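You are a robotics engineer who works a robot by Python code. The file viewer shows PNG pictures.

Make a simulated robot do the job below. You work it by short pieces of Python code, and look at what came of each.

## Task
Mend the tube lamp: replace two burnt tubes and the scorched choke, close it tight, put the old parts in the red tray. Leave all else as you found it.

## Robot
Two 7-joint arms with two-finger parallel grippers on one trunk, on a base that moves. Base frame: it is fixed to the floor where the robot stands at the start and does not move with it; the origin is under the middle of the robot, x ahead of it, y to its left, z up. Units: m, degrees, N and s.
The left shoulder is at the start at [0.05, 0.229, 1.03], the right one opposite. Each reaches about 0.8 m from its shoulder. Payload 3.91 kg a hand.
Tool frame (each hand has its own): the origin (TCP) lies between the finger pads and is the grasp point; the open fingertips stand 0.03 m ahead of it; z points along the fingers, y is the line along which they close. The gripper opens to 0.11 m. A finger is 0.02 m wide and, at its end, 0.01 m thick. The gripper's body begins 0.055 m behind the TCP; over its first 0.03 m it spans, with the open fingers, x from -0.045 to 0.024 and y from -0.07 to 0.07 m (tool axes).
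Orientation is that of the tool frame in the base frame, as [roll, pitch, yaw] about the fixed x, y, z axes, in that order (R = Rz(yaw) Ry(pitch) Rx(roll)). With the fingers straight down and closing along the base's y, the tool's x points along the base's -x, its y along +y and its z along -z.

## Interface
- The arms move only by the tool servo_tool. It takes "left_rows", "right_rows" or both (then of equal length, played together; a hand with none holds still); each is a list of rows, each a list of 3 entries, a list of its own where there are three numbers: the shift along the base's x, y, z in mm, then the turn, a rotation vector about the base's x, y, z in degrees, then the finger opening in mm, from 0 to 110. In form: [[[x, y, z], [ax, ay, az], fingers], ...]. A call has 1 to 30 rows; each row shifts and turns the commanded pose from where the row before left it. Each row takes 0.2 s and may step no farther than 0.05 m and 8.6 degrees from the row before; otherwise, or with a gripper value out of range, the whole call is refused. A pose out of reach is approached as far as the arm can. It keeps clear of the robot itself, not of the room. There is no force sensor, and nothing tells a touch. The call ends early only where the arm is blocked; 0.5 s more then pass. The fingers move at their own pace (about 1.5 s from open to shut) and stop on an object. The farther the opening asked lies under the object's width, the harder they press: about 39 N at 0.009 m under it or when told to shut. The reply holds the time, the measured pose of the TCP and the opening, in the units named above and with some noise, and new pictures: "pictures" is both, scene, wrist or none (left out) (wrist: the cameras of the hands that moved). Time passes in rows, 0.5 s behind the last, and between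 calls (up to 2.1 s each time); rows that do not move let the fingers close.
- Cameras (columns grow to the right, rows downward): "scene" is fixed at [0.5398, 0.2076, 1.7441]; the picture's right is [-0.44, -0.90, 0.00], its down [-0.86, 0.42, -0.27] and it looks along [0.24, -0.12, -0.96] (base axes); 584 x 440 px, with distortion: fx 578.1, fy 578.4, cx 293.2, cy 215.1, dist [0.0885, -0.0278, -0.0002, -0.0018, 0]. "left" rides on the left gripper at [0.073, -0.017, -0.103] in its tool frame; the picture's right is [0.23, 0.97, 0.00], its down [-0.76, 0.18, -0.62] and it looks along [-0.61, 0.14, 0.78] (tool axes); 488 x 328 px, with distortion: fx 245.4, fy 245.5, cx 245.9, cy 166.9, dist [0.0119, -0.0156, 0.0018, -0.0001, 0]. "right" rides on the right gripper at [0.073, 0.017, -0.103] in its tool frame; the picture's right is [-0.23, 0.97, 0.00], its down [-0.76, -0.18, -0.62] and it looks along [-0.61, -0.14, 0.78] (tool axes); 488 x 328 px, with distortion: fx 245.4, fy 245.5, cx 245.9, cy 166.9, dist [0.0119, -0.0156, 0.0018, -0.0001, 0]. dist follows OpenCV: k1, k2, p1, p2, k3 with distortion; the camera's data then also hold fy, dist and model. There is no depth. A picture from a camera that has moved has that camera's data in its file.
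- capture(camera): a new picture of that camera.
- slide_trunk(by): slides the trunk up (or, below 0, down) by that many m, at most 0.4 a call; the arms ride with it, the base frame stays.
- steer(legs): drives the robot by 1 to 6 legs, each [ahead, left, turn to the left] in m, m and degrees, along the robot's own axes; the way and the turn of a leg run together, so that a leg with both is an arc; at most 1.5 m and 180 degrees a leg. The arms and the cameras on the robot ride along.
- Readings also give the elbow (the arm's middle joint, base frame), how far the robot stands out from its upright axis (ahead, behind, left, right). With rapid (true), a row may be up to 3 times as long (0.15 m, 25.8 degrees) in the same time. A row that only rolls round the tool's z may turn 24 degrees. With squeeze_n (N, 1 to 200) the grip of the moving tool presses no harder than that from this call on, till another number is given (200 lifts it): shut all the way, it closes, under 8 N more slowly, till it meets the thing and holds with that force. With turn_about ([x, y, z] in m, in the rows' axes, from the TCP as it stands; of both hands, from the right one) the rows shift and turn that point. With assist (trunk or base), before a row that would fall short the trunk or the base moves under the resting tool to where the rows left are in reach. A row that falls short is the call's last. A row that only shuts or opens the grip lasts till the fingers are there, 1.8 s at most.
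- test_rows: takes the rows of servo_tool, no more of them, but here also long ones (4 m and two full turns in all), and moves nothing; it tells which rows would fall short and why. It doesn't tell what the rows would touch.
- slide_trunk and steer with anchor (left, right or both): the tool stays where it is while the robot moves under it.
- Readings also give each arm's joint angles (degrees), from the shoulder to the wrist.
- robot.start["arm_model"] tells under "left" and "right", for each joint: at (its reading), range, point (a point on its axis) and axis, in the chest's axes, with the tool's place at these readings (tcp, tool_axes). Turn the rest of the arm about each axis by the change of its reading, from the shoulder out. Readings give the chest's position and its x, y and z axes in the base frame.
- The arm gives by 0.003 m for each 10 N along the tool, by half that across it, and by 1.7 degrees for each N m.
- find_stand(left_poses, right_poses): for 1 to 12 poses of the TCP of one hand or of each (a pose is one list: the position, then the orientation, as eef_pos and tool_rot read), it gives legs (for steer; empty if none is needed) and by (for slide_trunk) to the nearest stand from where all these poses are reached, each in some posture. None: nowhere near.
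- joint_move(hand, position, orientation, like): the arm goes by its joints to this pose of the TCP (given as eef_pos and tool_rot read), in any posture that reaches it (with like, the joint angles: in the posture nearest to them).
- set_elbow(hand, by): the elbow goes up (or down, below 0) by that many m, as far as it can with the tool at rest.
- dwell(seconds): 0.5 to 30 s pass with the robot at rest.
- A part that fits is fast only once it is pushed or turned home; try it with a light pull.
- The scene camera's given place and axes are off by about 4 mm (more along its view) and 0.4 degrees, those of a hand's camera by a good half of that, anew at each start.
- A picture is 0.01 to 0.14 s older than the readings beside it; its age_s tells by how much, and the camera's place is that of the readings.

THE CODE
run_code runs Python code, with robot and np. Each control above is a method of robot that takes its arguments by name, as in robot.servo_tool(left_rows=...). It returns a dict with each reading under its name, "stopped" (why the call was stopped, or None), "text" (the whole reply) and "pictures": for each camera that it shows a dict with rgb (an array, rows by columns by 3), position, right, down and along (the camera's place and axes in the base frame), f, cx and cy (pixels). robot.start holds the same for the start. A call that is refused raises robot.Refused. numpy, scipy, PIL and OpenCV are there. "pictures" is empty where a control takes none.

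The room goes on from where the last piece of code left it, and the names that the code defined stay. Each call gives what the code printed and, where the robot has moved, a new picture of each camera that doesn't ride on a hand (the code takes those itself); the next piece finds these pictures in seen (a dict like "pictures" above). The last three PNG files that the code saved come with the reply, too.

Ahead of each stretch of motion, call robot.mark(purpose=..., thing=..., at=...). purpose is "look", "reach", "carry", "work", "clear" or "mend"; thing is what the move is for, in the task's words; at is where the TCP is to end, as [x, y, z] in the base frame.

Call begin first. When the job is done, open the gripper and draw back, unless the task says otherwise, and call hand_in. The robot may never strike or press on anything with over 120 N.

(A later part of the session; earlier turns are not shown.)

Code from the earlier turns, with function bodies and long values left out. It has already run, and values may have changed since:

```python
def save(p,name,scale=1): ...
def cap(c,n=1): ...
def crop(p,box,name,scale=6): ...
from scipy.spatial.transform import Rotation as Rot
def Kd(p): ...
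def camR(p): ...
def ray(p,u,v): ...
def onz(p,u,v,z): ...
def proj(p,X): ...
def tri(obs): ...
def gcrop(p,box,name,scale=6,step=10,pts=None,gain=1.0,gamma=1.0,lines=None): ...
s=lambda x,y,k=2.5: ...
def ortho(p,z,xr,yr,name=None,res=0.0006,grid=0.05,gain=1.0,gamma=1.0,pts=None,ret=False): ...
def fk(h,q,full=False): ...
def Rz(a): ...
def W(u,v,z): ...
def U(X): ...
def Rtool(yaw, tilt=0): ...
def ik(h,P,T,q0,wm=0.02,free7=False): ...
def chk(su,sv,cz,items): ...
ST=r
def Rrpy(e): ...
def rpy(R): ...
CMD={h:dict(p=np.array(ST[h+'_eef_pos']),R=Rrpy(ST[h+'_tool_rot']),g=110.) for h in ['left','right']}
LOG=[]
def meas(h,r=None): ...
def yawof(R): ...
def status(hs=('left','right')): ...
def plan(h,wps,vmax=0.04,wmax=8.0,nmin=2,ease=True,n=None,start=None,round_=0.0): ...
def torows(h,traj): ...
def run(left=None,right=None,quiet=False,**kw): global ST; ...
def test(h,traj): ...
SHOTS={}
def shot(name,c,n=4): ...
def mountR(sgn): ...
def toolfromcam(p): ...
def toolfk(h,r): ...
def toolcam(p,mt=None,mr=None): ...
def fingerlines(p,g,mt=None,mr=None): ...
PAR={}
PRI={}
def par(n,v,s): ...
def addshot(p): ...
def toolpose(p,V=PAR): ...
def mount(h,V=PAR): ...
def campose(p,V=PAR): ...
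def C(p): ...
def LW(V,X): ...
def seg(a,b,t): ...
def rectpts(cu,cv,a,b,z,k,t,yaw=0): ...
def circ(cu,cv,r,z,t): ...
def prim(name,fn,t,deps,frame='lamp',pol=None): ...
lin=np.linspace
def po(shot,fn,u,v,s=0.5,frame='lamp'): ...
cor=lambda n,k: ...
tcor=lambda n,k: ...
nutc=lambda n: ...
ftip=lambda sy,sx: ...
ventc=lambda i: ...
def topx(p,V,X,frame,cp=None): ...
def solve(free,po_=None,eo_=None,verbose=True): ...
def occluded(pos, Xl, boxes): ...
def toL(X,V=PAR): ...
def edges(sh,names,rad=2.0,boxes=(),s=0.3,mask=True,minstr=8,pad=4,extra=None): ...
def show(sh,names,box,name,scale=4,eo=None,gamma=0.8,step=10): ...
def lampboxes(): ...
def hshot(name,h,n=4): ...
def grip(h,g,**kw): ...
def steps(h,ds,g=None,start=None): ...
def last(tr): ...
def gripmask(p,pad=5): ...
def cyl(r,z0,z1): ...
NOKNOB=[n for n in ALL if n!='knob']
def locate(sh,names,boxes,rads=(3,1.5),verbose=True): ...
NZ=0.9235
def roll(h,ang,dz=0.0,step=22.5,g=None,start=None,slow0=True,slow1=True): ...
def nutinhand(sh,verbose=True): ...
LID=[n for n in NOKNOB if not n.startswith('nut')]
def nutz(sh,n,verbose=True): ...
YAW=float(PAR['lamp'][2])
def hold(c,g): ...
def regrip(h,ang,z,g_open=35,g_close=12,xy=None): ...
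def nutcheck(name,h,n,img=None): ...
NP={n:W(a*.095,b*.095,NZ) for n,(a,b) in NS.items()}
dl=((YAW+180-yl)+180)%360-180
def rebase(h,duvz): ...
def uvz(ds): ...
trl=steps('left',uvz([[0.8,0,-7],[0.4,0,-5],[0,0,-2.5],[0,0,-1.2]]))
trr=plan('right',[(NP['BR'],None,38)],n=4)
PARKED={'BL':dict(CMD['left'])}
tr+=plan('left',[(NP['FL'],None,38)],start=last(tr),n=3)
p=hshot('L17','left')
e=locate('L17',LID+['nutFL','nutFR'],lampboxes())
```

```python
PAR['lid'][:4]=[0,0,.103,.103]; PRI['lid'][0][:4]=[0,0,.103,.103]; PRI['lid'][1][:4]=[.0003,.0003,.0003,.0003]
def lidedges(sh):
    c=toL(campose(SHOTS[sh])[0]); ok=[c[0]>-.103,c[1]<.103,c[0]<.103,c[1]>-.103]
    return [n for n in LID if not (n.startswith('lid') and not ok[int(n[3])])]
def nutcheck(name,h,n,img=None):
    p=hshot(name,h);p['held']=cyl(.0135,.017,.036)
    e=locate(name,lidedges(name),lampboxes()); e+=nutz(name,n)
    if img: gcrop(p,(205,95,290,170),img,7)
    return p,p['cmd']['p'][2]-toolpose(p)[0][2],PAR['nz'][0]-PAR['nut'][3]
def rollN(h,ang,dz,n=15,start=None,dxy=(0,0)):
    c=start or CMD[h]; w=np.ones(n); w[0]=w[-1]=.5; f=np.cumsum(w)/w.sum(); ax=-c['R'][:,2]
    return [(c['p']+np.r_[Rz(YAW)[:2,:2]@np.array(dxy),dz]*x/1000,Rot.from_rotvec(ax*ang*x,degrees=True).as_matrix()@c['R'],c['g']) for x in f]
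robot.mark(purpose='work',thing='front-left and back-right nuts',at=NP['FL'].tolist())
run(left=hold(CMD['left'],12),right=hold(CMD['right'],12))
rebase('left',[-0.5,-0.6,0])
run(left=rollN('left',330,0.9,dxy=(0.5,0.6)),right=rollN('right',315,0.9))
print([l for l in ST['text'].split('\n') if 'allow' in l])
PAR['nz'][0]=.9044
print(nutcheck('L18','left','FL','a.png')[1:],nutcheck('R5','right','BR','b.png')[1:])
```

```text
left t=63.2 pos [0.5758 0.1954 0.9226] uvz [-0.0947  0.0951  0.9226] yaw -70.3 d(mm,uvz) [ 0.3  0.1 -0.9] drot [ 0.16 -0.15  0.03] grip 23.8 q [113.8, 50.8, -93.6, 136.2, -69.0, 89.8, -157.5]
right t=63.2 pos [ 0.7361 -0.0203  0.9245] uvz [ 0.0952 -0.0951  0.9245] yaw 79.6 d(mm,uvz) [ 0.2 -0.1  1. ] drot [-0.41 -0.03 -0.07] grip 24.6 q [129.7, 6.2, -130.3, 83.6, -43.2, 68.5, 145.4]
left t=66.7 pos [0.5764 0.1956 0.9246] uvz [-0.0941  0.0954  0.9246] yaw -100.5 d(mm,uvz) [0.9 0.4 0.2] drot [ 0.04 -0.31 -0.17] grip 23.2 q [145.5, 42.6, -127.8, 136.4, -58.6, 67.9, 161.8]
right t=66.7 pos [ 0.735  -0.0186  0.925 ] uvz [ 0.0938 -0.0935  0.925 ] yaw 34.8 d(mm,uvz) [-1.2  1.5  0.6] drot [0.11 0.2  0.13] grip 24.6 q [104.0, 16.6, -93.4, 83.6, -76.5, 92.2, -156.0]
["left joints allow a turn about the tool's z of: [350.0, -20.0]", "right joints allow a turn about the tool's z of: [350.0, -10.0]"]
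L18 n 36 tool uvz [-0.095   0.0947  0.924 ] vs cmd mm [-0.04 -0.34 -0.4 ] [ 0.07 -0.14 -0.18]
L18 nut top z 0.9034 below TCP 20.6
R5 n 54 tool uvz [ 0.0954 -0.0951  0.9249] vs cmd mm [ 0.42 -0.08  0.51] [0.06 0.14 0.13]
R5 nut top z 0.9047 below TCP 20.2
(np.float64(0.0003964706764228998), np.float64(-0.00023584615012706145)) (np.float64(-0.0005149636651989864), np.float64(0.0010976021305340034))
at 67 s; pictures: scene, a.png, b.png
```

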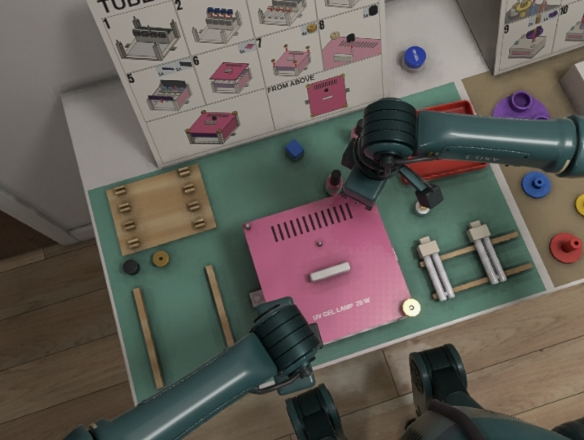

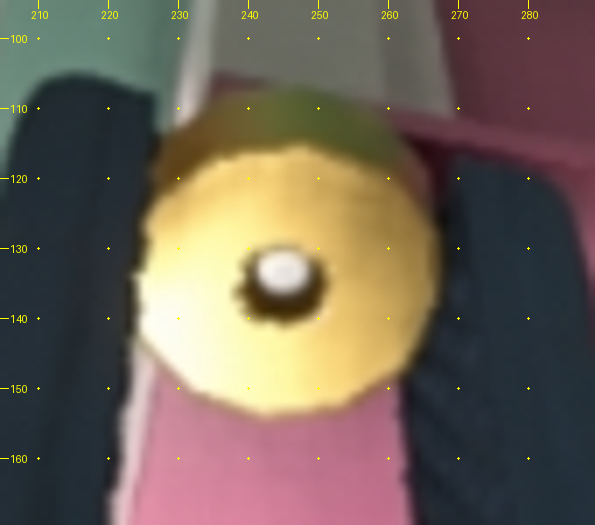

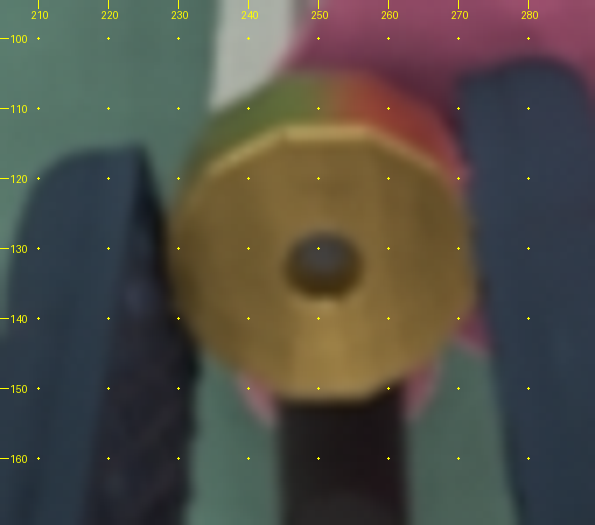

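```python
def regripN(h,ang,z,g_open=35,g_close=12):
    c=CMD[h]
    tr=hold(c,g_open)
    tr+=rollN(h,ang,(z-c['p'][2])*1000,start=last(tr))
    tr+=hold(last(tr),g_open)+hold(last(tr),g_close)
    return tr
def strokes(hn,k0,k1,tag):
    for k in range(k0,k1+1):
        rise=(k-1)*0.0009
        run(**{h:regripN(h,-330,NZ+rise) for h in hn},quiet=True)
        if ST['stopped']: return
        run(**{h:rollN(h,330,0.9+(2.4 if k>=4 else 0)) for h in hn})
        if ST['stopped']: return
        fr=False
        for j,(h,n) in enumerate(hn.items()):
            PAR['nz'][0]=.9036+rise+.0009
            p,lag,nr=nutcheck('%s%s%d'%(h[0].upper(),tag,k),h,n,'ab'[j]+'.png')
            print('stroke',k,h,'lag %.1f rise %.1f exp %.1f'%(lag*1000,nr*1000,k*.9))
            if k>=4 and nr>k*.0009+.0013: fr=True
        if fr: break
strokes({'left':'FL','right':'BR'},2,4,'v')
```

```text
left t=74.8 pos [0.5758 0.1947 0.9249] uvz [-0.0946  0.0944  0.9249] yaw -100.5 d(mm,uvz) [ 0.4 -0.6 -0.4] drot [-0.12 -0.08 -0.17] grip 24.6 q [145.3, 42.9, -127.2, 136.3, -58.4, 68.5, 161.9]
right t=74.8 pos [ 0.7356 -0.0207  0.9264] uvz [ 0.0947 -0.0955  0.9264] yaw 34.7 d(mm,uvz) [-0.3 -0.5  1.1] drot [-0.09  0.3   0.03] grip 23.1 q [103.5, 16.5, -92.3, 83.4, -77.0, 93.2, -155.8]
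Lv2 n 37 tool uvz [-0.0949  0.0946  0.9252] vs cmd mm [ 0.08 -0.35 -0.06] [-0.04 -0.03 -0.15]
Lv2 nut top z 0.9044 below TCP 20.9
stroke 2 left lag 0.1 rise 0.8 exp 1.8
Rv2 n 55 tool uvz [ 0.0954 -0.0951  0.9261] vs cmd mm [ 0.44 -0.14  0.81] [-0.06  0.32  0.07]
Rv2 nut top z 0.9057 below TCP 20.4
stroke 2 right lag -0.8 rise 2.1 exp 1.8
left t=83.1 pos [0.5763 0.1958 0.9263] uvz [-0.0943  0.0956  0.9263] yaw -100.1 d(mm,uvz) [0.7 0.6 0.1] drot [ 0.08 -0.12  0.23] grip 24.8 q [145.4, 42.8, -127.0, 136.1, -58.1, 68.9, 161.9]
right t=83.1 pos [ 0.7365 -0.0202  0.9277] uvz [ 0.0955 -0.0949  0.9277] yaw 34.6 d(mm,uvz) [0.5 0.1 1.5] drot [ 0.19  0.25 -0.07] grip 24.4 q [104.1, 16.6, -93.0, 83.5, -76.4, 92.6, -155.8]
Lv3 n 38 tool uvz [-0.0951  0.0943  0.927 ] vs cmd mm [-0.1  -0.75  0.77] [ 0.22 -0.14 -0.02]
Lv3 nut top z 0.9058 below TCP 21.2
stroke 3 left lag -0.8 rise 2.2 exp 2.7
Rv3 n 56 tool uvz [ 0.0952 -0.0955  0.9275] vs cmd mm [ 0.24 -0.45  1.29] [ 0.14  0.26 -0.06]
Rv3 nut top z 0.9065 below TCP 20.9
stroke 3 right lag -1.3 rise 2.9 exp 2.7
left t=90.9 pos [0.5746 0.1947 0.9273] uvz [-0.0958  0.0943  0.9273] yaw -100.3 d(mm,uvz) [-0.8 -0.7 -2.2] drot [-0.12 -0.08  0.03] grip 23.1 q [144.9, 43.5, -126.0, 136.1, -58.1, 69.7, 162.0]
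right t=90.9 pos [ 0.7356 -0.0198  0.9301] uvz [ 0.0946 -0.0946  0.9301] yaw 34.6 d(mm,uvz) [-0.4  0.4  0.6] drot [-0.06  0.44 -0.07] grip 24.2 q [103.4, 16.5, -91.5, 83.3, -77.3, 93.9, -155.7]
Lv4 n 39 tool uvz [-0.095   0.0943  0.9285] vs cmd mm [-0.03 -0.74 -0.97] [-0.02 -0.02 -0.04]
Lv4 nut top z 0.9064 below TCP 22.2
stroke 4 left lag 1.0 rise 2.8 exp 3.6
Rv4 n 57 tool uvz [ 0.0953 -0.0954  0.9292] vs cmd mm [ 0.29 -0.35 -0.28] [-0.04  0.4   0.02]
Rv4 nut top z 0.9075 below TCP 21.7
stroke 4 right lag 0.3 rise 3.9 exp 3.6
at 91 s; pictures: scene, a.png, b.png
```

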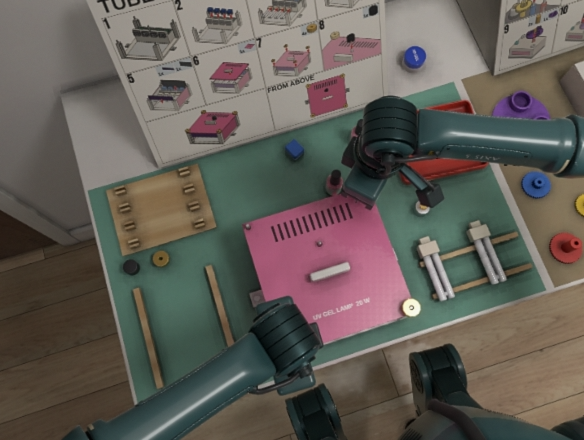

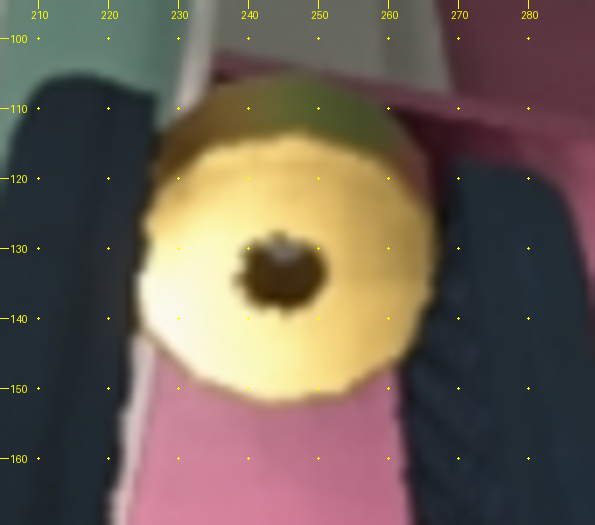

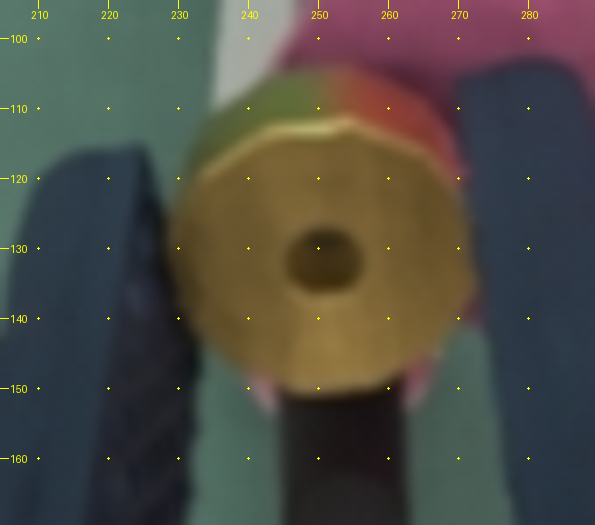

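```python
run(left=regripN('left',-330,NZ+0.0026),right=regripN('right',-330,NZ+0.0024),quiet=True)
run(left=rollN('left',330,4.0),right=rollN('right',330,4.0))
for j,(h,n) in enumerate({'left':'FL','right':'BR'}.items()):
    PAR['nz'][0]=.9036+.006
    p,lag,nr=nutcheck('%sv5'%(h[0].upper()),h,n,'ab'[j]+'.png')
    print(h,'lag %.1f rise %.1f'%(lag*1000,nr*1000))
```

```text
left t=99.2 pos [0.5752 0.1955 0.9308] uvz [-0.0953  0.0951  0.9308] yaw -100.4 d(mm,uvz) [-0.3  0.1  0.7] drot [ 0.1  -0.02 -0.07] grip 24.5 q [145.8, 42.9, -126.5, 135.7, -57.2, 69.6, 161.4]
right t=99.2 pos [ 0.7353 -0.0221  0.9295] uvz [ 0.0946 -0.097   0.9295] yaw 34.9 d(mm,uvz) [-0.4 -2.  -0.4] drot [-0.06  0.08  0.23] grip 23.1 q [103.4, 16.6, -91.4, 83.6, -77.5, 93.9, -155.8]
Lv5 n 40 tool uvz [-0.095   0.0941  0.9311] vs cmd mm [ 0.05 -0.87  0.96] [ 0.14  0.05 -0.09]
Lv5 nut top z 0.9106 below TCP 20.5
left lag -1.0 rise 7.0
Rv5 n 57 tool uvz [ 0.095  -0.0955  0.93  ] vs cmd mm [-0.04 -0.54  0.06] [-0.05  0.08  0.29]
Rv5 nut top z 0.9102 below TCP 19.7
right lag -0.1 rise 6.6
at 99 s; pictures: scene, a.png, b.png
```

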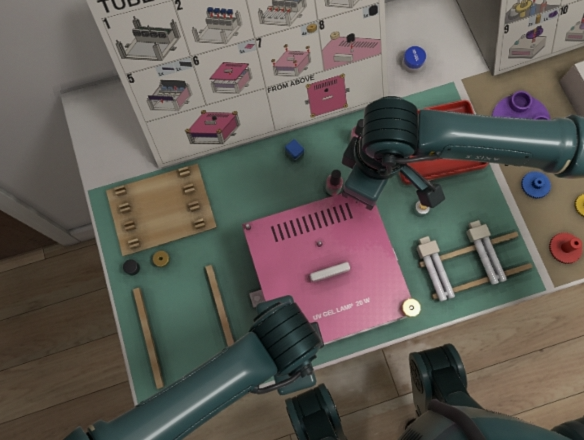

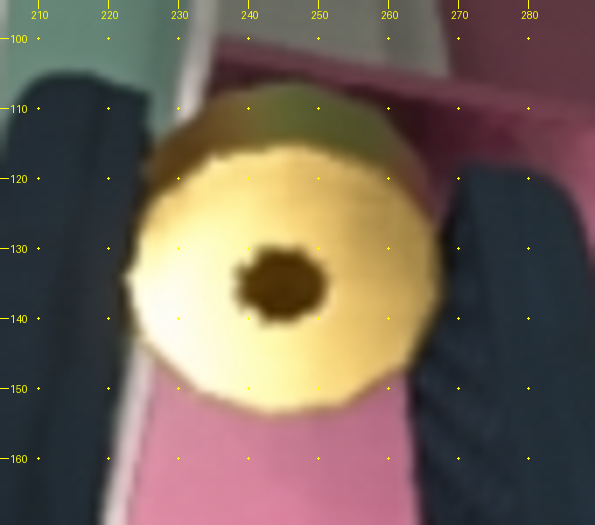

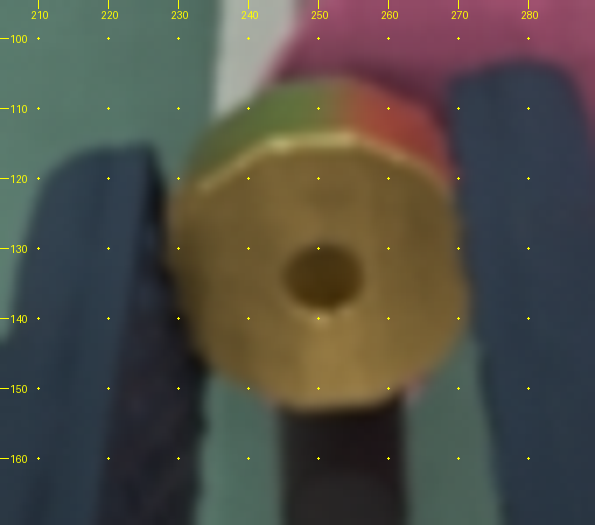

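```python
def T(*obs):
    X,e=tri([(C(s_),u,v) for s_,u,v in obs]); return toL(X),e
print('motor top',T(('S0',423.2,204.8),('R1',288,94),('L2',22,61)))
print('tray rim NL',T(('S0',405,181.5),('R1',298.5,125)))
print('tray rim NR',T(('S0',487.5,162.5),('R1',200.5,135.5)))
print('tray rim FR',T(('S0',467.5,101.5),('R1',216,191.5)))
print('tray rim FL',T(('S0',387.5,117.5),('R1',299,184)))
print('gear',T(('S0',539,181.7),('R1',139.5,109)))
print('bottle2 cap',T(('S0',362,122.5),('R4',65,100)))
ortho(C('S0'),0.805,(0.45,0.95),(-0.35,0.05),'a.png',res=0.0004,pts=[W(.057,-.262,0),W(.057,-.312,0)])
```

```text
motor top (array([ 0.0586, -0.1914,  0.8299]), [array([ 0.3, -0.1]), array([0.3, 0.2]), array([ 0.4, -0.3])])
tray rim NL (array([ 0.1096, -0.181 ,  0.8198]), [array([ 0.4, -0.9]), array([ 0.5, -1.1])])
tray rim NR (array([ 0.0972, -0.3237,  0.8192]), [array([-0.,  0.]), array([-0.,  0.])])
tray rim FR (array([ 0.2132, -0.3359,  0.817 ]), [array([ 0.2, -0.1]), array([ 0.2, -0.1])])
tray rim FL (array([ 0.2274, -0.1923,  0.8178]), [array([-0.3,  0.4]), array([-0.3,  0.4])])
gear (array([ 0.0398, -0.3919,  0.8168]), [array([ 0., -0.]), array([ 0., -0.])])
bottle2 cap (array([ 0.2112, -0.1334,  0.8726]), [array([ 0., -0.]), array([0., 0.])])
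at 99 s; pictures: a.png
```

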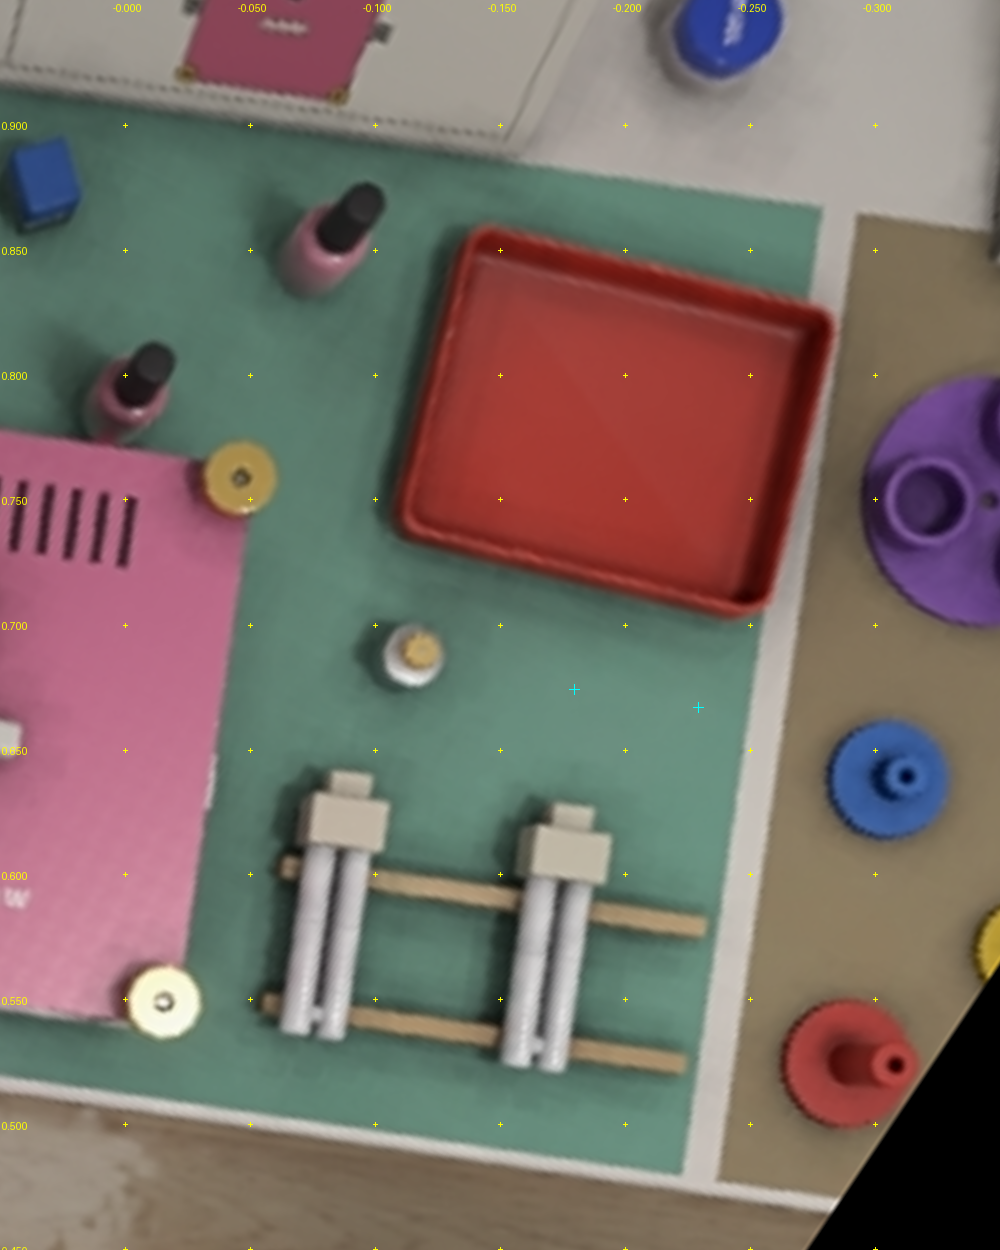

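```python
def dyaw(h,target,start=None): return ((target-yawof((start or CMD[h])['R']))+180)%360-180
PARK={'BL':W(0.1105,0.2452,0.8340),'FL':W(0.111,0.195,0.8342),'BR':W(0.052,-0.305,0.8332),'FR':W(0.055,-0.255,0.8340)}
robot.mark(purpose='carry',thing='front-left and back-right nuts',at=PARK['FL'].tolist())
def up(P,dz): return np.array(P)+[0,0,dz]
trl=steps('left',[[0,0,z] for z in (4,8,12)]); trr=steps('right',[[0,0,z] for z in (4,8,12)])
dl=dyaw('left',YAW+180); dr=dyaw('right',YAW); print(dl,dr)
trl+=plan('left',[(W(0.0,0.17,0.96),dl*.55,None),(W(0.111,0.195,0.92),dl*.45,None),(up(PARK['FL'],.012),None,None)],start=last(trl),vmax=.03,round_=.7,n=15)
trr+=plan('right',[(W(0.075,-0.2,0.955),dr*.55,None),(W(0.052,-0.305,0.90),dr*.45,None),(up(PARK['BR'],.012),None,None)],start=last(trr),vmax=.03,round_=.7,n=15)
trl+=steps('left',[[0,0,z] for z in (-7,-3.5,-1.5)],start=last(trl)); trr+=steps('right',[[0,0,z] for z in (-7,-3.5,-1.5)],start=last(trr))
print(max(np.linalg.norm(r_[1]) for r_ in torows('left',trl)))
run(left=trl,right=trr,rapid=max(np.linalg.norm(r_[1]) for r_ in torows('left',trl))>8.5)
for nm,h,im in (('L19','left','a.png'),('R6','right','b.png')):
    p=hshot(nm,h);p['held']=cyl(.0135,.017,.036)
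    e=locate(nm,lidedges(nm),lampboxes()); show(nm,LID,(0,0,488,240),im,3,e,step=0)
```

```text
-87.99999999999983 -42.999999999999886
7.917647058823536
left t=103.7 pos [0.7946 0.2648 0.8356] uvz [0.1117 0.1955 0.8356] yaw 171.6 d(mm,uvz) [0.7 0.5 1.4] drot [-0.11 -0.08 -0.07] grip 24.5 q [113.4, 44.9, -123.7, 93.5, -74.0, 72.9, 41.0]
right t=103.7 pos [ 0.6624 -0.2212  0.8332] uvz [ 0.0514 -0.3045  0.8332] yaw -8.3 d(mm,uvz) [-0.6  0.5 -0. ] drot [0.21 0.07 0.03] grip 23.1 q [98.7, 54.7, -101.1, 109.3, -86.3, 84.5, -125.9]
L19 n 21 tool uvz [0.1107 0.1947 0.8353] vs cmd mm [-0.33 -0.29  1.06] [-0.21 -0.12 -0.1 ]
R6 n 9 tool uvz [ 0.0524 -0.3059  0.8332] vs cmd mm [ 0.35 -0.91 -0.02] [0.22 0.07 0.05]
at 104 s; pictures: scene, a.png, b.png
```

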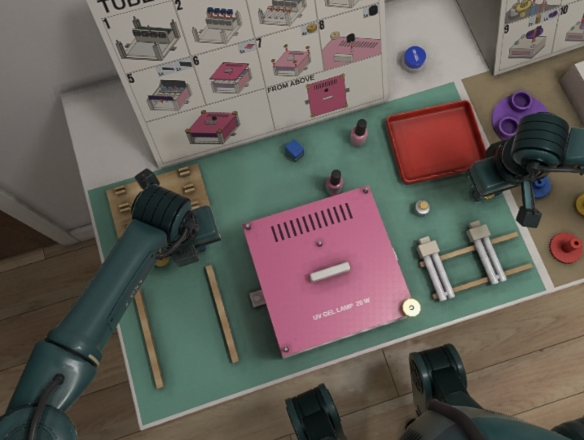

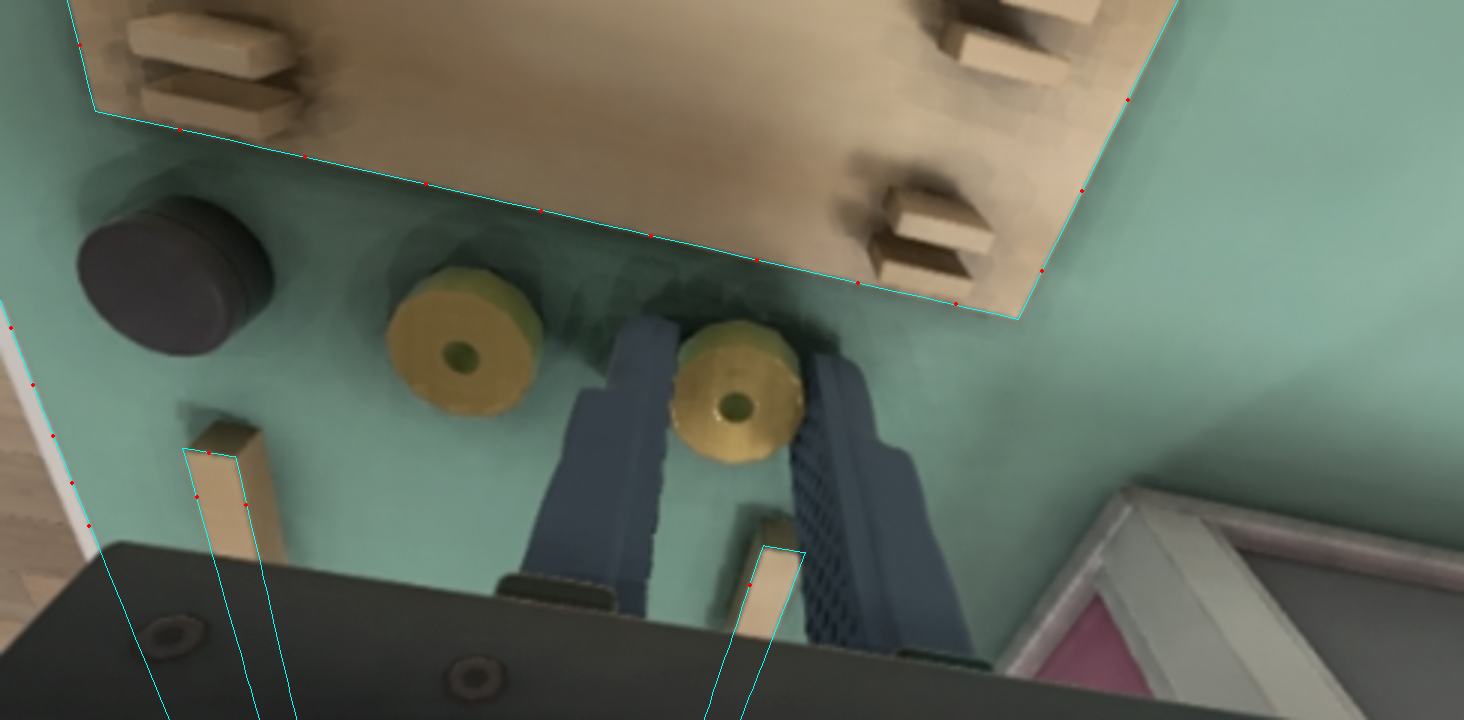

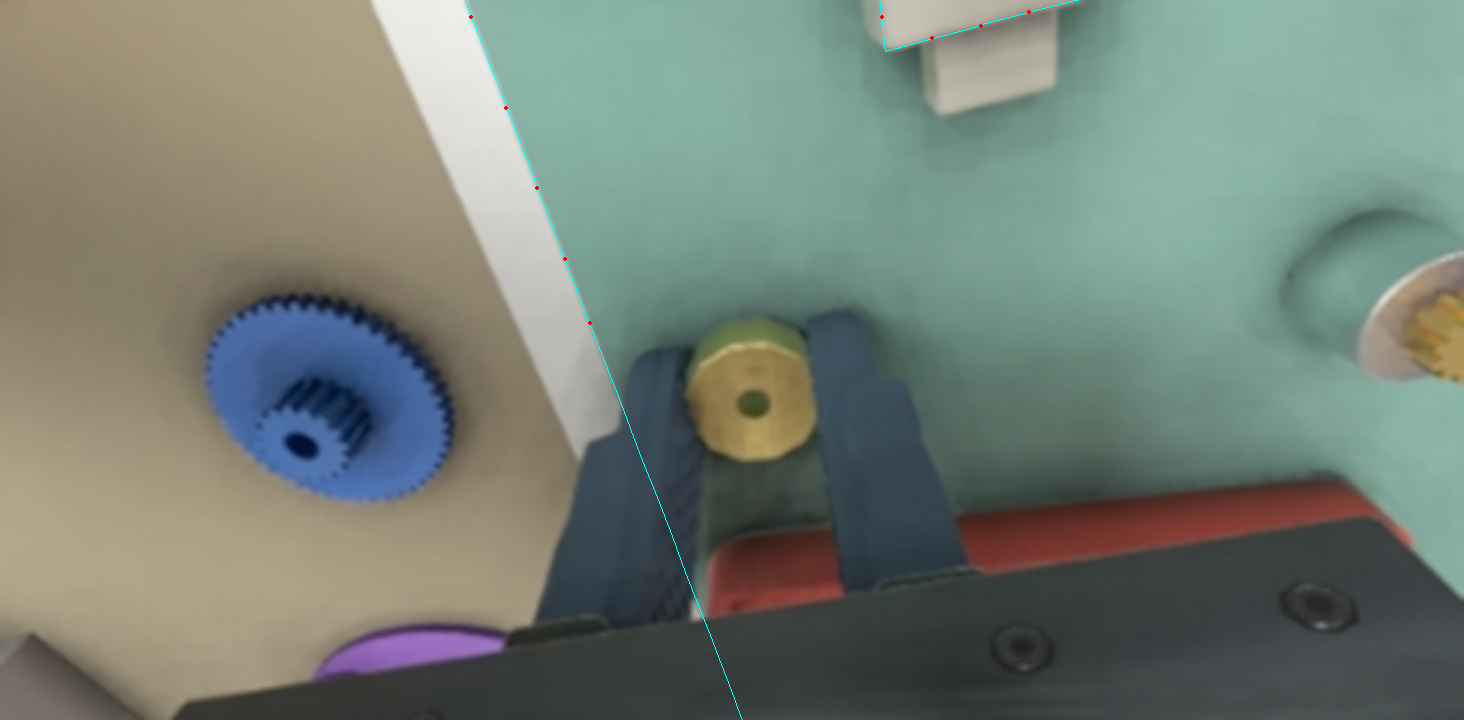

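```python
robot.mark(purpose='clear',thing='front-left and back-right nuts',at=up(PARK['FL'],.05).tolist())
run(left=hold(CMD['left'],38),right=hold(CMD['right'],38),quiet=True)
for nm,h in (('L20','left'),('R7','right')):
    p=hshot(nm,h);e=locate(nm,lidedges(nm),lampboxes())
PARKED['FL']=dict(CMD['left']);PARKED['BR']=dict(CMD['right'])
robot.mark(purpose='reach',thing='front-right nut',at=NP['FR'].tolist())
trr=plan('right',[(W(0.052,-0.305,0.885),None,38),(W(-0.02,-0.21,0.955),-110,38),(W(-.095,-.095,0.962),-130,38),(W(-.095,-.095,0.94),-12,38)],vmax=0.033,wmax=21,round_=0.7)
trr+=plan('right',[(NP['FR'],None,38)],start=last(trr),n=3)
trl=plan('left',[(W(0.111,0.195,0.92),None,38),(W(0.03,0.18,0.98),-90,36)],round_=0.7,n=len(trr)-2)
test('right',trr)
run(left=trl,right=trr,rapid=True)
print([l for l in ST['text'].split('\n') if 'allow' in l])
p=hshot('R8','right');e=locate('R8',lidedges('R8')+['nutFR'],lampboxes())
show('R8',NOKNOB,(0,0,488,240),'a.png',3.2,e,step=0)
p=hshot('L21','left');e=locate('L21',lidedges('L21'),lampboxes())
show('L21',LID,(0,0,488,240),'b.png',3.2,e,step=0)
```

```text
L20 n 22 tool uvz [0.1106 0.1947 0.835 ] vs cmd mm [-0.42 -0.32  0.77] [-0.17 -0.13 -0.09]
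R7 n 10 tool uvz [ 0.0524 -0.3059  0.8329] vs cmd mm [ 0.39 -0.9  -0.27] [0.23 0.06 0.07]
every row is in reach
left t=108.4 pos [0.7119 0.262  0.982 ] uvz [0.0303 0.1807 0.982 ] yaw 81.7 d(mm,uvz) [0.3 0.7 2. ] drot [-0.41 -0.04  0.03] grip 36.4 q [125.4, 54.0, -107.3, 107.5, -67.0, 95.0, -38.7]
right t=108.4 pos [0.548  0.007  0.9237] uvz [-0.0949 -0.0953  0.9237] yaw 99.8 d(mm,uvz) [ 0.1 -0.3  0.2] drot [-0.23  0.16  0.13] grip 38.0 q [139.3, 15.4, -115.9, 123.4, -50.5, 61.0, 158.1]
["left joints allow a turn about the tool's z of: [130.0, -220.0]", "right joints allow a turn about the tool's z of: [50.0, -350.0]"]
R8 n 84 tool uvz [-0.0955 -0.0945  0.9241] vs cmd mm [-0.5   0.53  0.61] [-0.18  0.24  0.18]
L21 n 79 tool uvz [0.0294 0.1806 0.981 ] vs cmd mm [-0.59  0.61  1.01] [-0.43 -0.04  0.13]
at 108 s; pictures: scene, a.png, b.png
```

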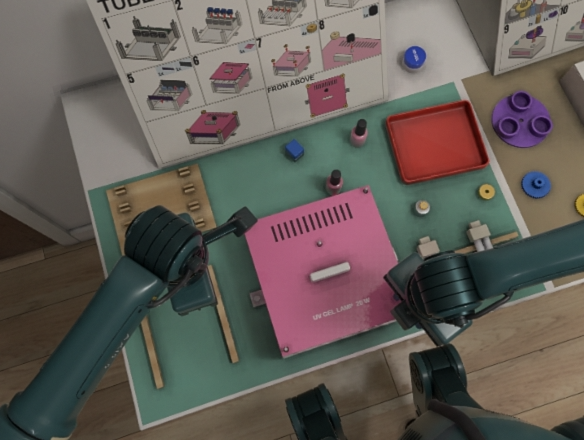

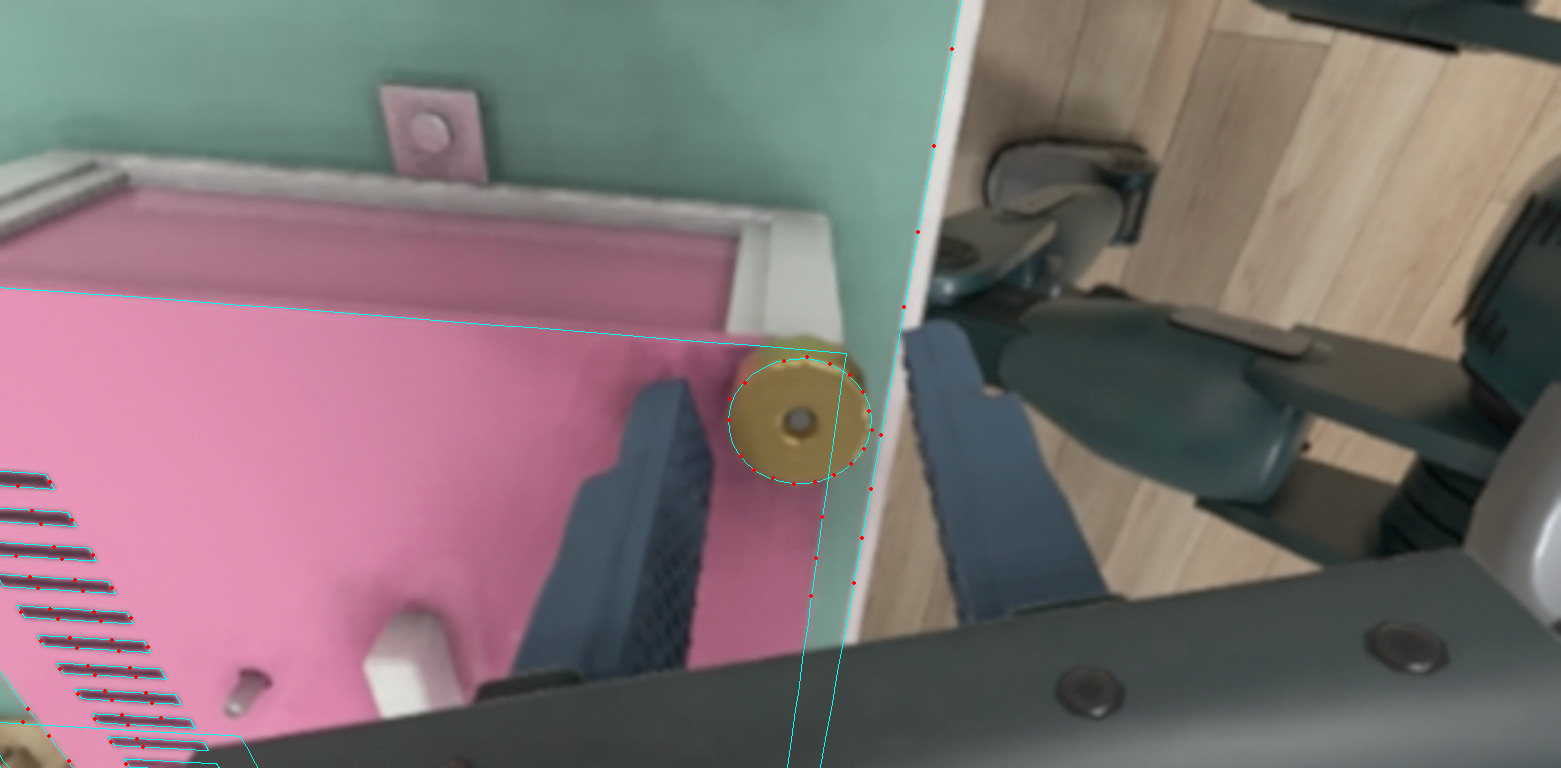

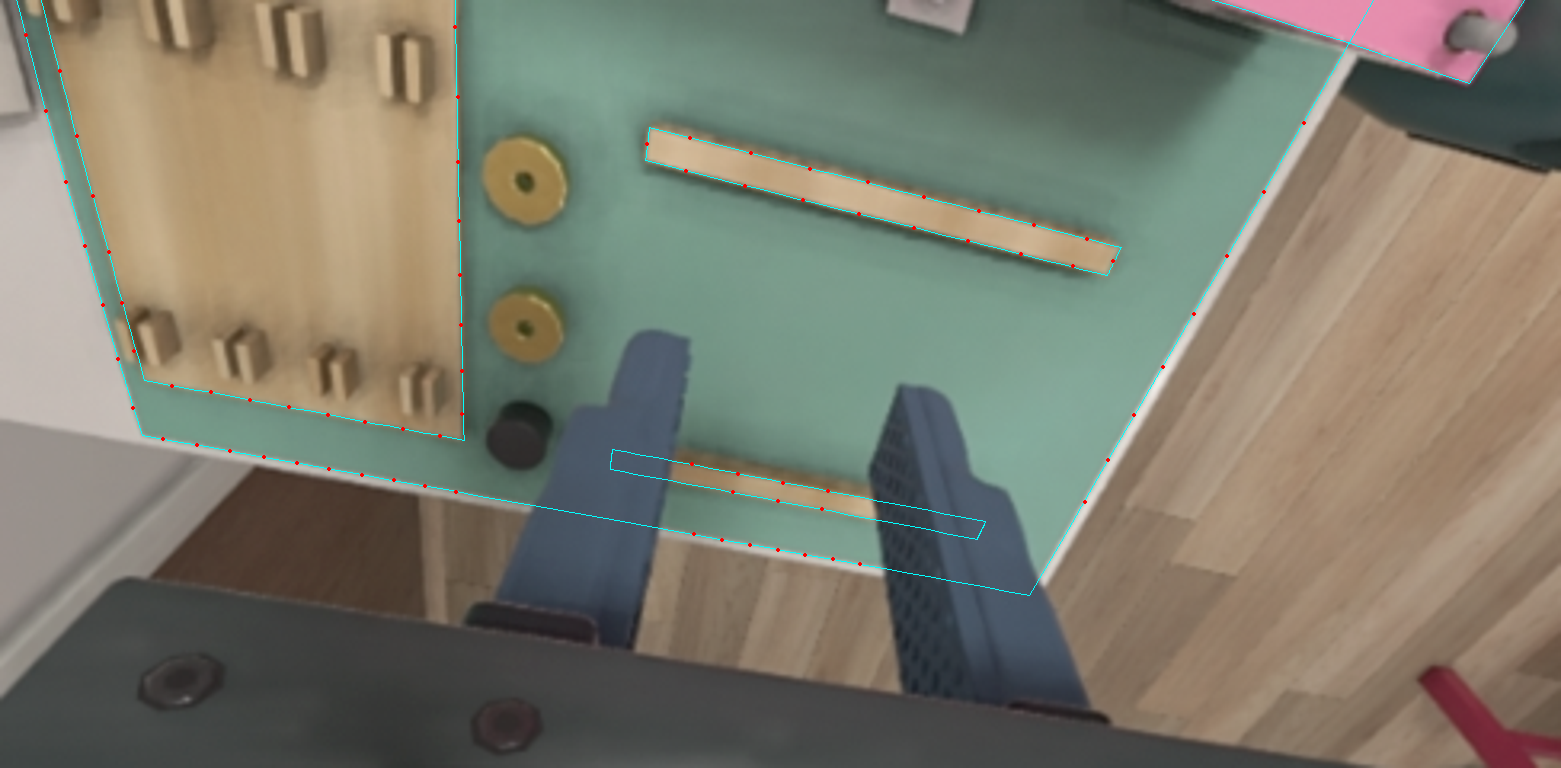

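```python
robot.mark(purpose='work',thing='front-right nut',at=NP['FR'].tolist())
run(right=hold(CMD['right'],12)+rollN('right',330,0.9,start=dict(CMD['right'],g=12)))
PAR['nz'][0]=.9044
print(nutcheck('Rw1','right','FR','a.png')[1:])
for k in (2,3,4,5):
    rise=(k-1)*0.0009-0.0007
    run(right=regripN('right',-330,NZ+rise),quiet=True)
    if ST['stopped']: break
    run(right=rollN('right',330,0.9 if k<5 else 4.0))
    if ST['stopped']: break
    PAR['nz'][0]=.9036+k*.0009+(0.002 if k==5 else 0)
    p,lag,nr=nutcheck('Rw%d'%k,'right','FR','b.png'); print('stroke',k,'lag %.1f rise %.1f exp %.1f'%(lag*1000,nr*1000,k*.9))
```

```text
right t=112.5 pos [0.5481 0.0072 0.9251] uvz [-0.0948 -0.0951  0.9251] yaw 69.5 d(mm,uvz) [ 0.2 -0.1  0.7] drot [ 0.16  0.15 -0.17] grip 23.1 q [97.6, 21.0, -78.2, 123.4, -75.8, 97.9, -153.4]
Rw1 n 22 tool uvz [-0.0945 -0.0945  0.9246] vs cmd mm [0.46 0.45 0.22] [ 0.15  0.32 -0.03]
Rw1 nut top z 0.9044 below TCP 20.2
(np.float64(-0.00021791277334171077), np.float64(0.0008443268062497955))
right t=120.2 pos [0.5476 0.0074 0.926 ] uvz [-0.0954 -0.095   0.926 ] yaw 69.6 d(mm,uvz) [-0.4  0.   1.4] drot [ 0.07  0.19 -0.07] grip 24.6 q [97.1, 20.7, -77.6, 123.3, -76.0, 98.6, -153.3]
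Rw2 n 22 tool uvz [-0.0947 -0.0951  0.9258] vs cmd mm [ 0.33 -0.14  1.2 ] [ 0.05  0.26 -0.  ]
Rw2 nut top z 0.9046 below TCP 21.2
stroke 2 lag -1.2 rise 1.0 exp 1.8
right t=127.9 pos [0.5474 0.0068 0.9275] uvz [-0.0955 -0.0956  0.9275] yaw 69.7 d(mm,uvz) [-0.5 -0.6  2. ] drot [-0.02  0.22  0.03] grip 24.4 q [97.1, 20.7, -77.6, 123.2, -75.9, 98.7, -153.4]
Rw3 n 22 tool uvz [-0.0947 -0.0951  0.9271] vs cmd mm [ 0.28 -0.09  1.64] [0.03 0.3  0.12]
Rw3 nut top z 0.9053 below TCP 21.8
stroke 3 lag -1.6 rise 1.8 exp 2.7
right t=135.7 pos [0.5482 0.0066 0.9296] uvz [-0.0947 -0.0957  0.9296] yaw 69.6 d(mm,uvz) [ 0.3 -0.7  3.2] drot [-0.21  0.29 -0.07] grip 23.0 q [97.3, 20.5, -76.7, 122.8, -75.2, 99.6, -153.2]
Rw4 n 22 tool uvz [-0.0946 -0.0952  0.9284] vs cmd mm [ 0.38 -0.16  1.99] [-0.13  0.44  0.  ]
Rw4 nut top z 0.9068 below TCP 21.6
stroke 4 lag -2.0 rise 3.2 exp 3.6
right t=143.6 pos [0.5488 0.0072 0.934 ] uvz [-0.0941 -0.095   0.934 ] yaw 69.6 d(mm,uvz) [ 0.9 -0.   3.6] drot [ 0.16  0.15 -0.07] grip 24.3 q [95.9, 20.4, -75.0, 123.1, -75.7, 100.8, -152.9]
Rw5 n 22 tool uvz [-0.0951 -0.0954  0.9327] vs cmd mm [-0.07 -0.39  2.31] [ 0.19  0.24 -0.02]
Rw5 nut top z 0.9099 below TCP 22.8
stroke 5 lag -2.3 rise 6.3 exp 4.5
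at 144 s; pictures: scene, a.png, b.png
```

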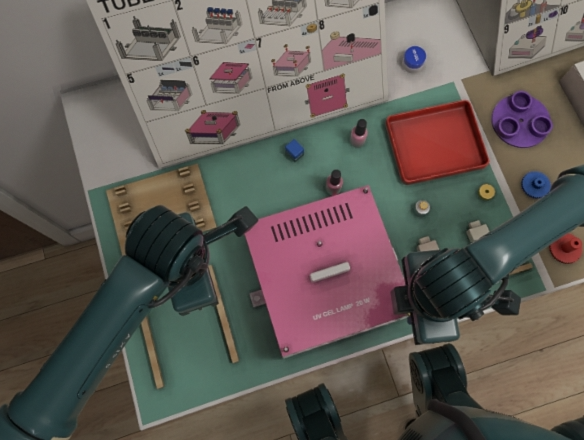

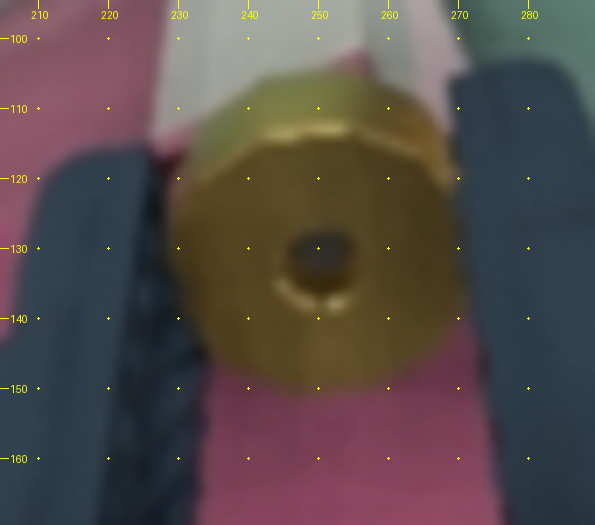

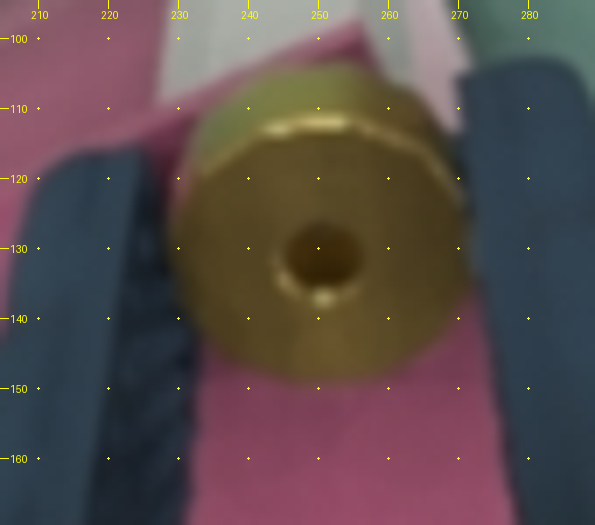

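```python
def torows(h,traj,ret=False):
    c=CMD[h];p0,R0=c['p'].copy(),c['R'].copy();rows=[];st=[]
    for p,R,g in traj:
        d=np.round((p-p0)*1000,1); w=np.round(Rot.from_matrix(R@R0.T).as_rotvec(degrees=True),1)
        if abs(w[2])>8 and np.abs(w[:2]).max()<0.15: w[:2]=0
        rows.append([[float(x) for x in d],[float(x) for x in w],float(np.clip(round(g,1),0,110))]); p0=p0+d/1000; R0=Rot.from_rotvec(w,degrees=True).as_matrix()@R0
        st.append(dict(p=p0.copy(),R=R0.copy(),g=g))
    return (rows,st) if ret else rows
def run(left=None,right=None,quiet=False,**kw):
    global ST
    tr={h:list(t) for h,t in (('left',left),('right',right)) if t}
    n=max(len(t) for t in tr.values())
    for h in tr: tr[h]+= [tr[h][-1]]*(n-len(tr[h]))
    for k in range(0,n,30):
        rs={h:torows(h,t[k:k+30],True) for h,t in tr.items()}
        r=robot.servo_tool(**{h+'_rows':v[0] for h,v in rs.items()},**kw); ST=r
        for h in tr: CMD[h]=rs[h][1][-1]
        LOG.append(({h:dict(CMD[h]) for h in CMD},{k_:v for k_,v in r.items() if k_!='pictures'}))
        if r['stopped']:
            print(r['text']); break
    if not quiet: status(tuple(tr))
    return r
rebase('right',[0,0,2.4]); rebase('left',[-0.3,0.2,0.8])
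par('handle',[-.011,0,.006,.03,.908],[.005,.002,.002,.003,.01])
for k in range(4): prim('han%d'%k,lambda V,t,k=k:rectpts(*V['handle'],k,t),lin(.15,.85,8) if k%2==0 else [.4,.6],['handle'])
HN=['han%d'%k for k in range(4)]
for rad in (4,2):
    e=edges('S0',HN,rad=rad)+edges('L2',HN,rad=rad)+edges('L3',HN,rad=rad)+edges('L10',['han0','han1','han2'],rad=rad)+edges('L11',HN,rad=rad)+edges('R8',HN,rad=rad)
    solve(['handle'],[],e)
show('L3',HN,(180,0,360,100),'a.png',6,e);show('L10',HN,(350,160,488,250),'b.png',7,e);show('R8',HN,(90,170,170,240),'c.png',8,e)
```

```text
handle [-0.0103 -0.      0.0057  0.0296  0.9078] +- [0.     0.0001 0.     0.0001 0.0001]
rms 2.391897226263736
handle [-0.0103  0.      0.0057  0.0296  0.9078] +- [0.     0.0001 0.     0.0001 0.0001]
rms 0.9422204855207308
at 144 s; pictures: a.png, b.png, c.png
```

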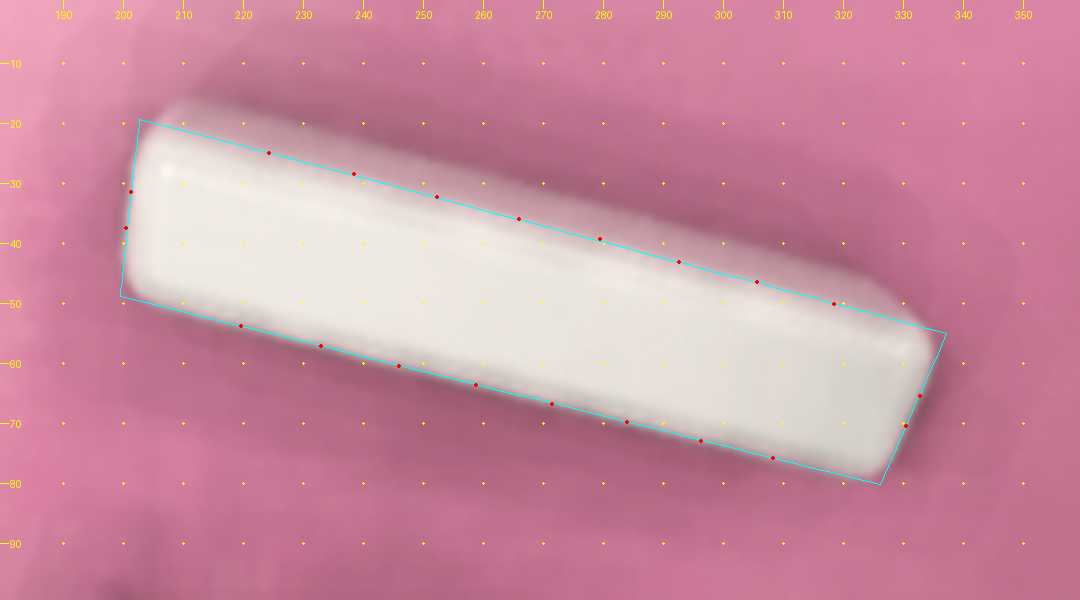

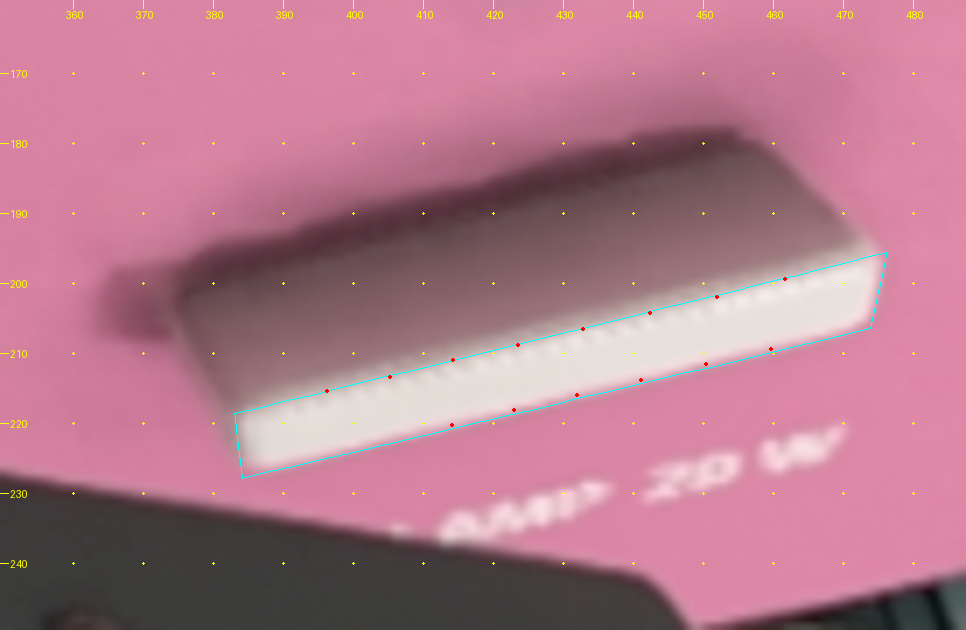

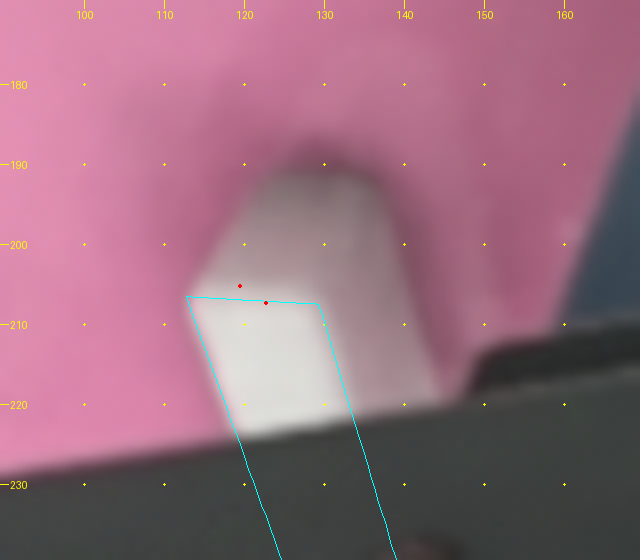

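```python
PARK['FR']=W(0.055,-0.255,0.8355)
robot.mark(purpose='carry',thing='front-right nut',at=PARK['FR'].tolist())
trr=steps('right',[[0,0,z] for z in (4,8,12)]); dr=dyaw('right',YAW); print(dr)
trr+=plan('right',[(W(-0.02,-0.19,0.955),dr*.55,None),(W(0.055,-0.255,0.905),dr*.45,None),(up(PARK['FR'],.012),None,None)],start=last(trr),vmax=.03,round_=.7,n=14)
trr+=steps('right',[[0,0,z] for z in (-7,-3.5,-1.5)],start=last(trr))
HANDLE=W(-.0103,0,0.9222)
trl=hold(CMD['left'],36)*5
trl+=plan('left',[(W(-.0103,0,0.97),Rtool(YAW+90),32),(up(HANDLE,.01),None,30)],round_=.7,n=12)
trl+=steps('left',[[0,0,z] for z in (-6,-3,-1)],start=last(trl))
print(max(np.linalg.norm(r_[1]) for r_ in torows('right',trr)))
run(left=trl,right=trr,rapid=max(np.linalg.norm(r_[1]) for r_ in torows('right',trr))>8.5)
p=hshot('R9','right');p['held']=cyl(.0135,.017,.036);e=locate('R9',lidedges('R9'),lampboxes())
show('R9',LID,(0,0,488,240),'a.png',3.2,e,step=0)
p=hshot('L22','left');e=locate('L22',lidedges('L22')+HN,lampboxes())
show('L22',LID+HN,(0,0,488,240),'b.png',3.2,e,step=0)
```

```text
-77.99999999999984
7.5
left t=147.8 pos [0.646  0.0884 0.9233] uvz [-0.0097 -0.0006  0.9233] yaw 82.0 d(mm,uvz) [ 0.6 -0.6  1.1] drot [ 0.18 -0.13  0.33] grip 29.9 q [119.8, 26.9, -106.4, 112.3, -66.1, 78.8, -10.9]
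right t=147.8 pos [ 0.6718 -0.1727  0.8367] uvz [ 0.0536 -0.2552  0.8367] yaw -8.0 d(mm,uvz) [-1.3 -0.2  1.2] drot [-0.1   0.01  0.33] grip 24.3 q [88.6, 47.2, -88.3, 108.4, -90.7, 91.1, -118.8]
R9 n 17 tool uvz [ 0.0545 -0.2557  0.8358] vs cmd mm [-0.43 -0.75  0.32] [-0.07 -0.05  0.3 ]
L22 n 110 tool uvz [-0.0103 -0.0005  0.923 ] vs cmd mm [ 0.06 -0.5   0.85] [ 0.03 -0.13  0.25]
at 148 s; pictures: scene, a.png, b.png
```

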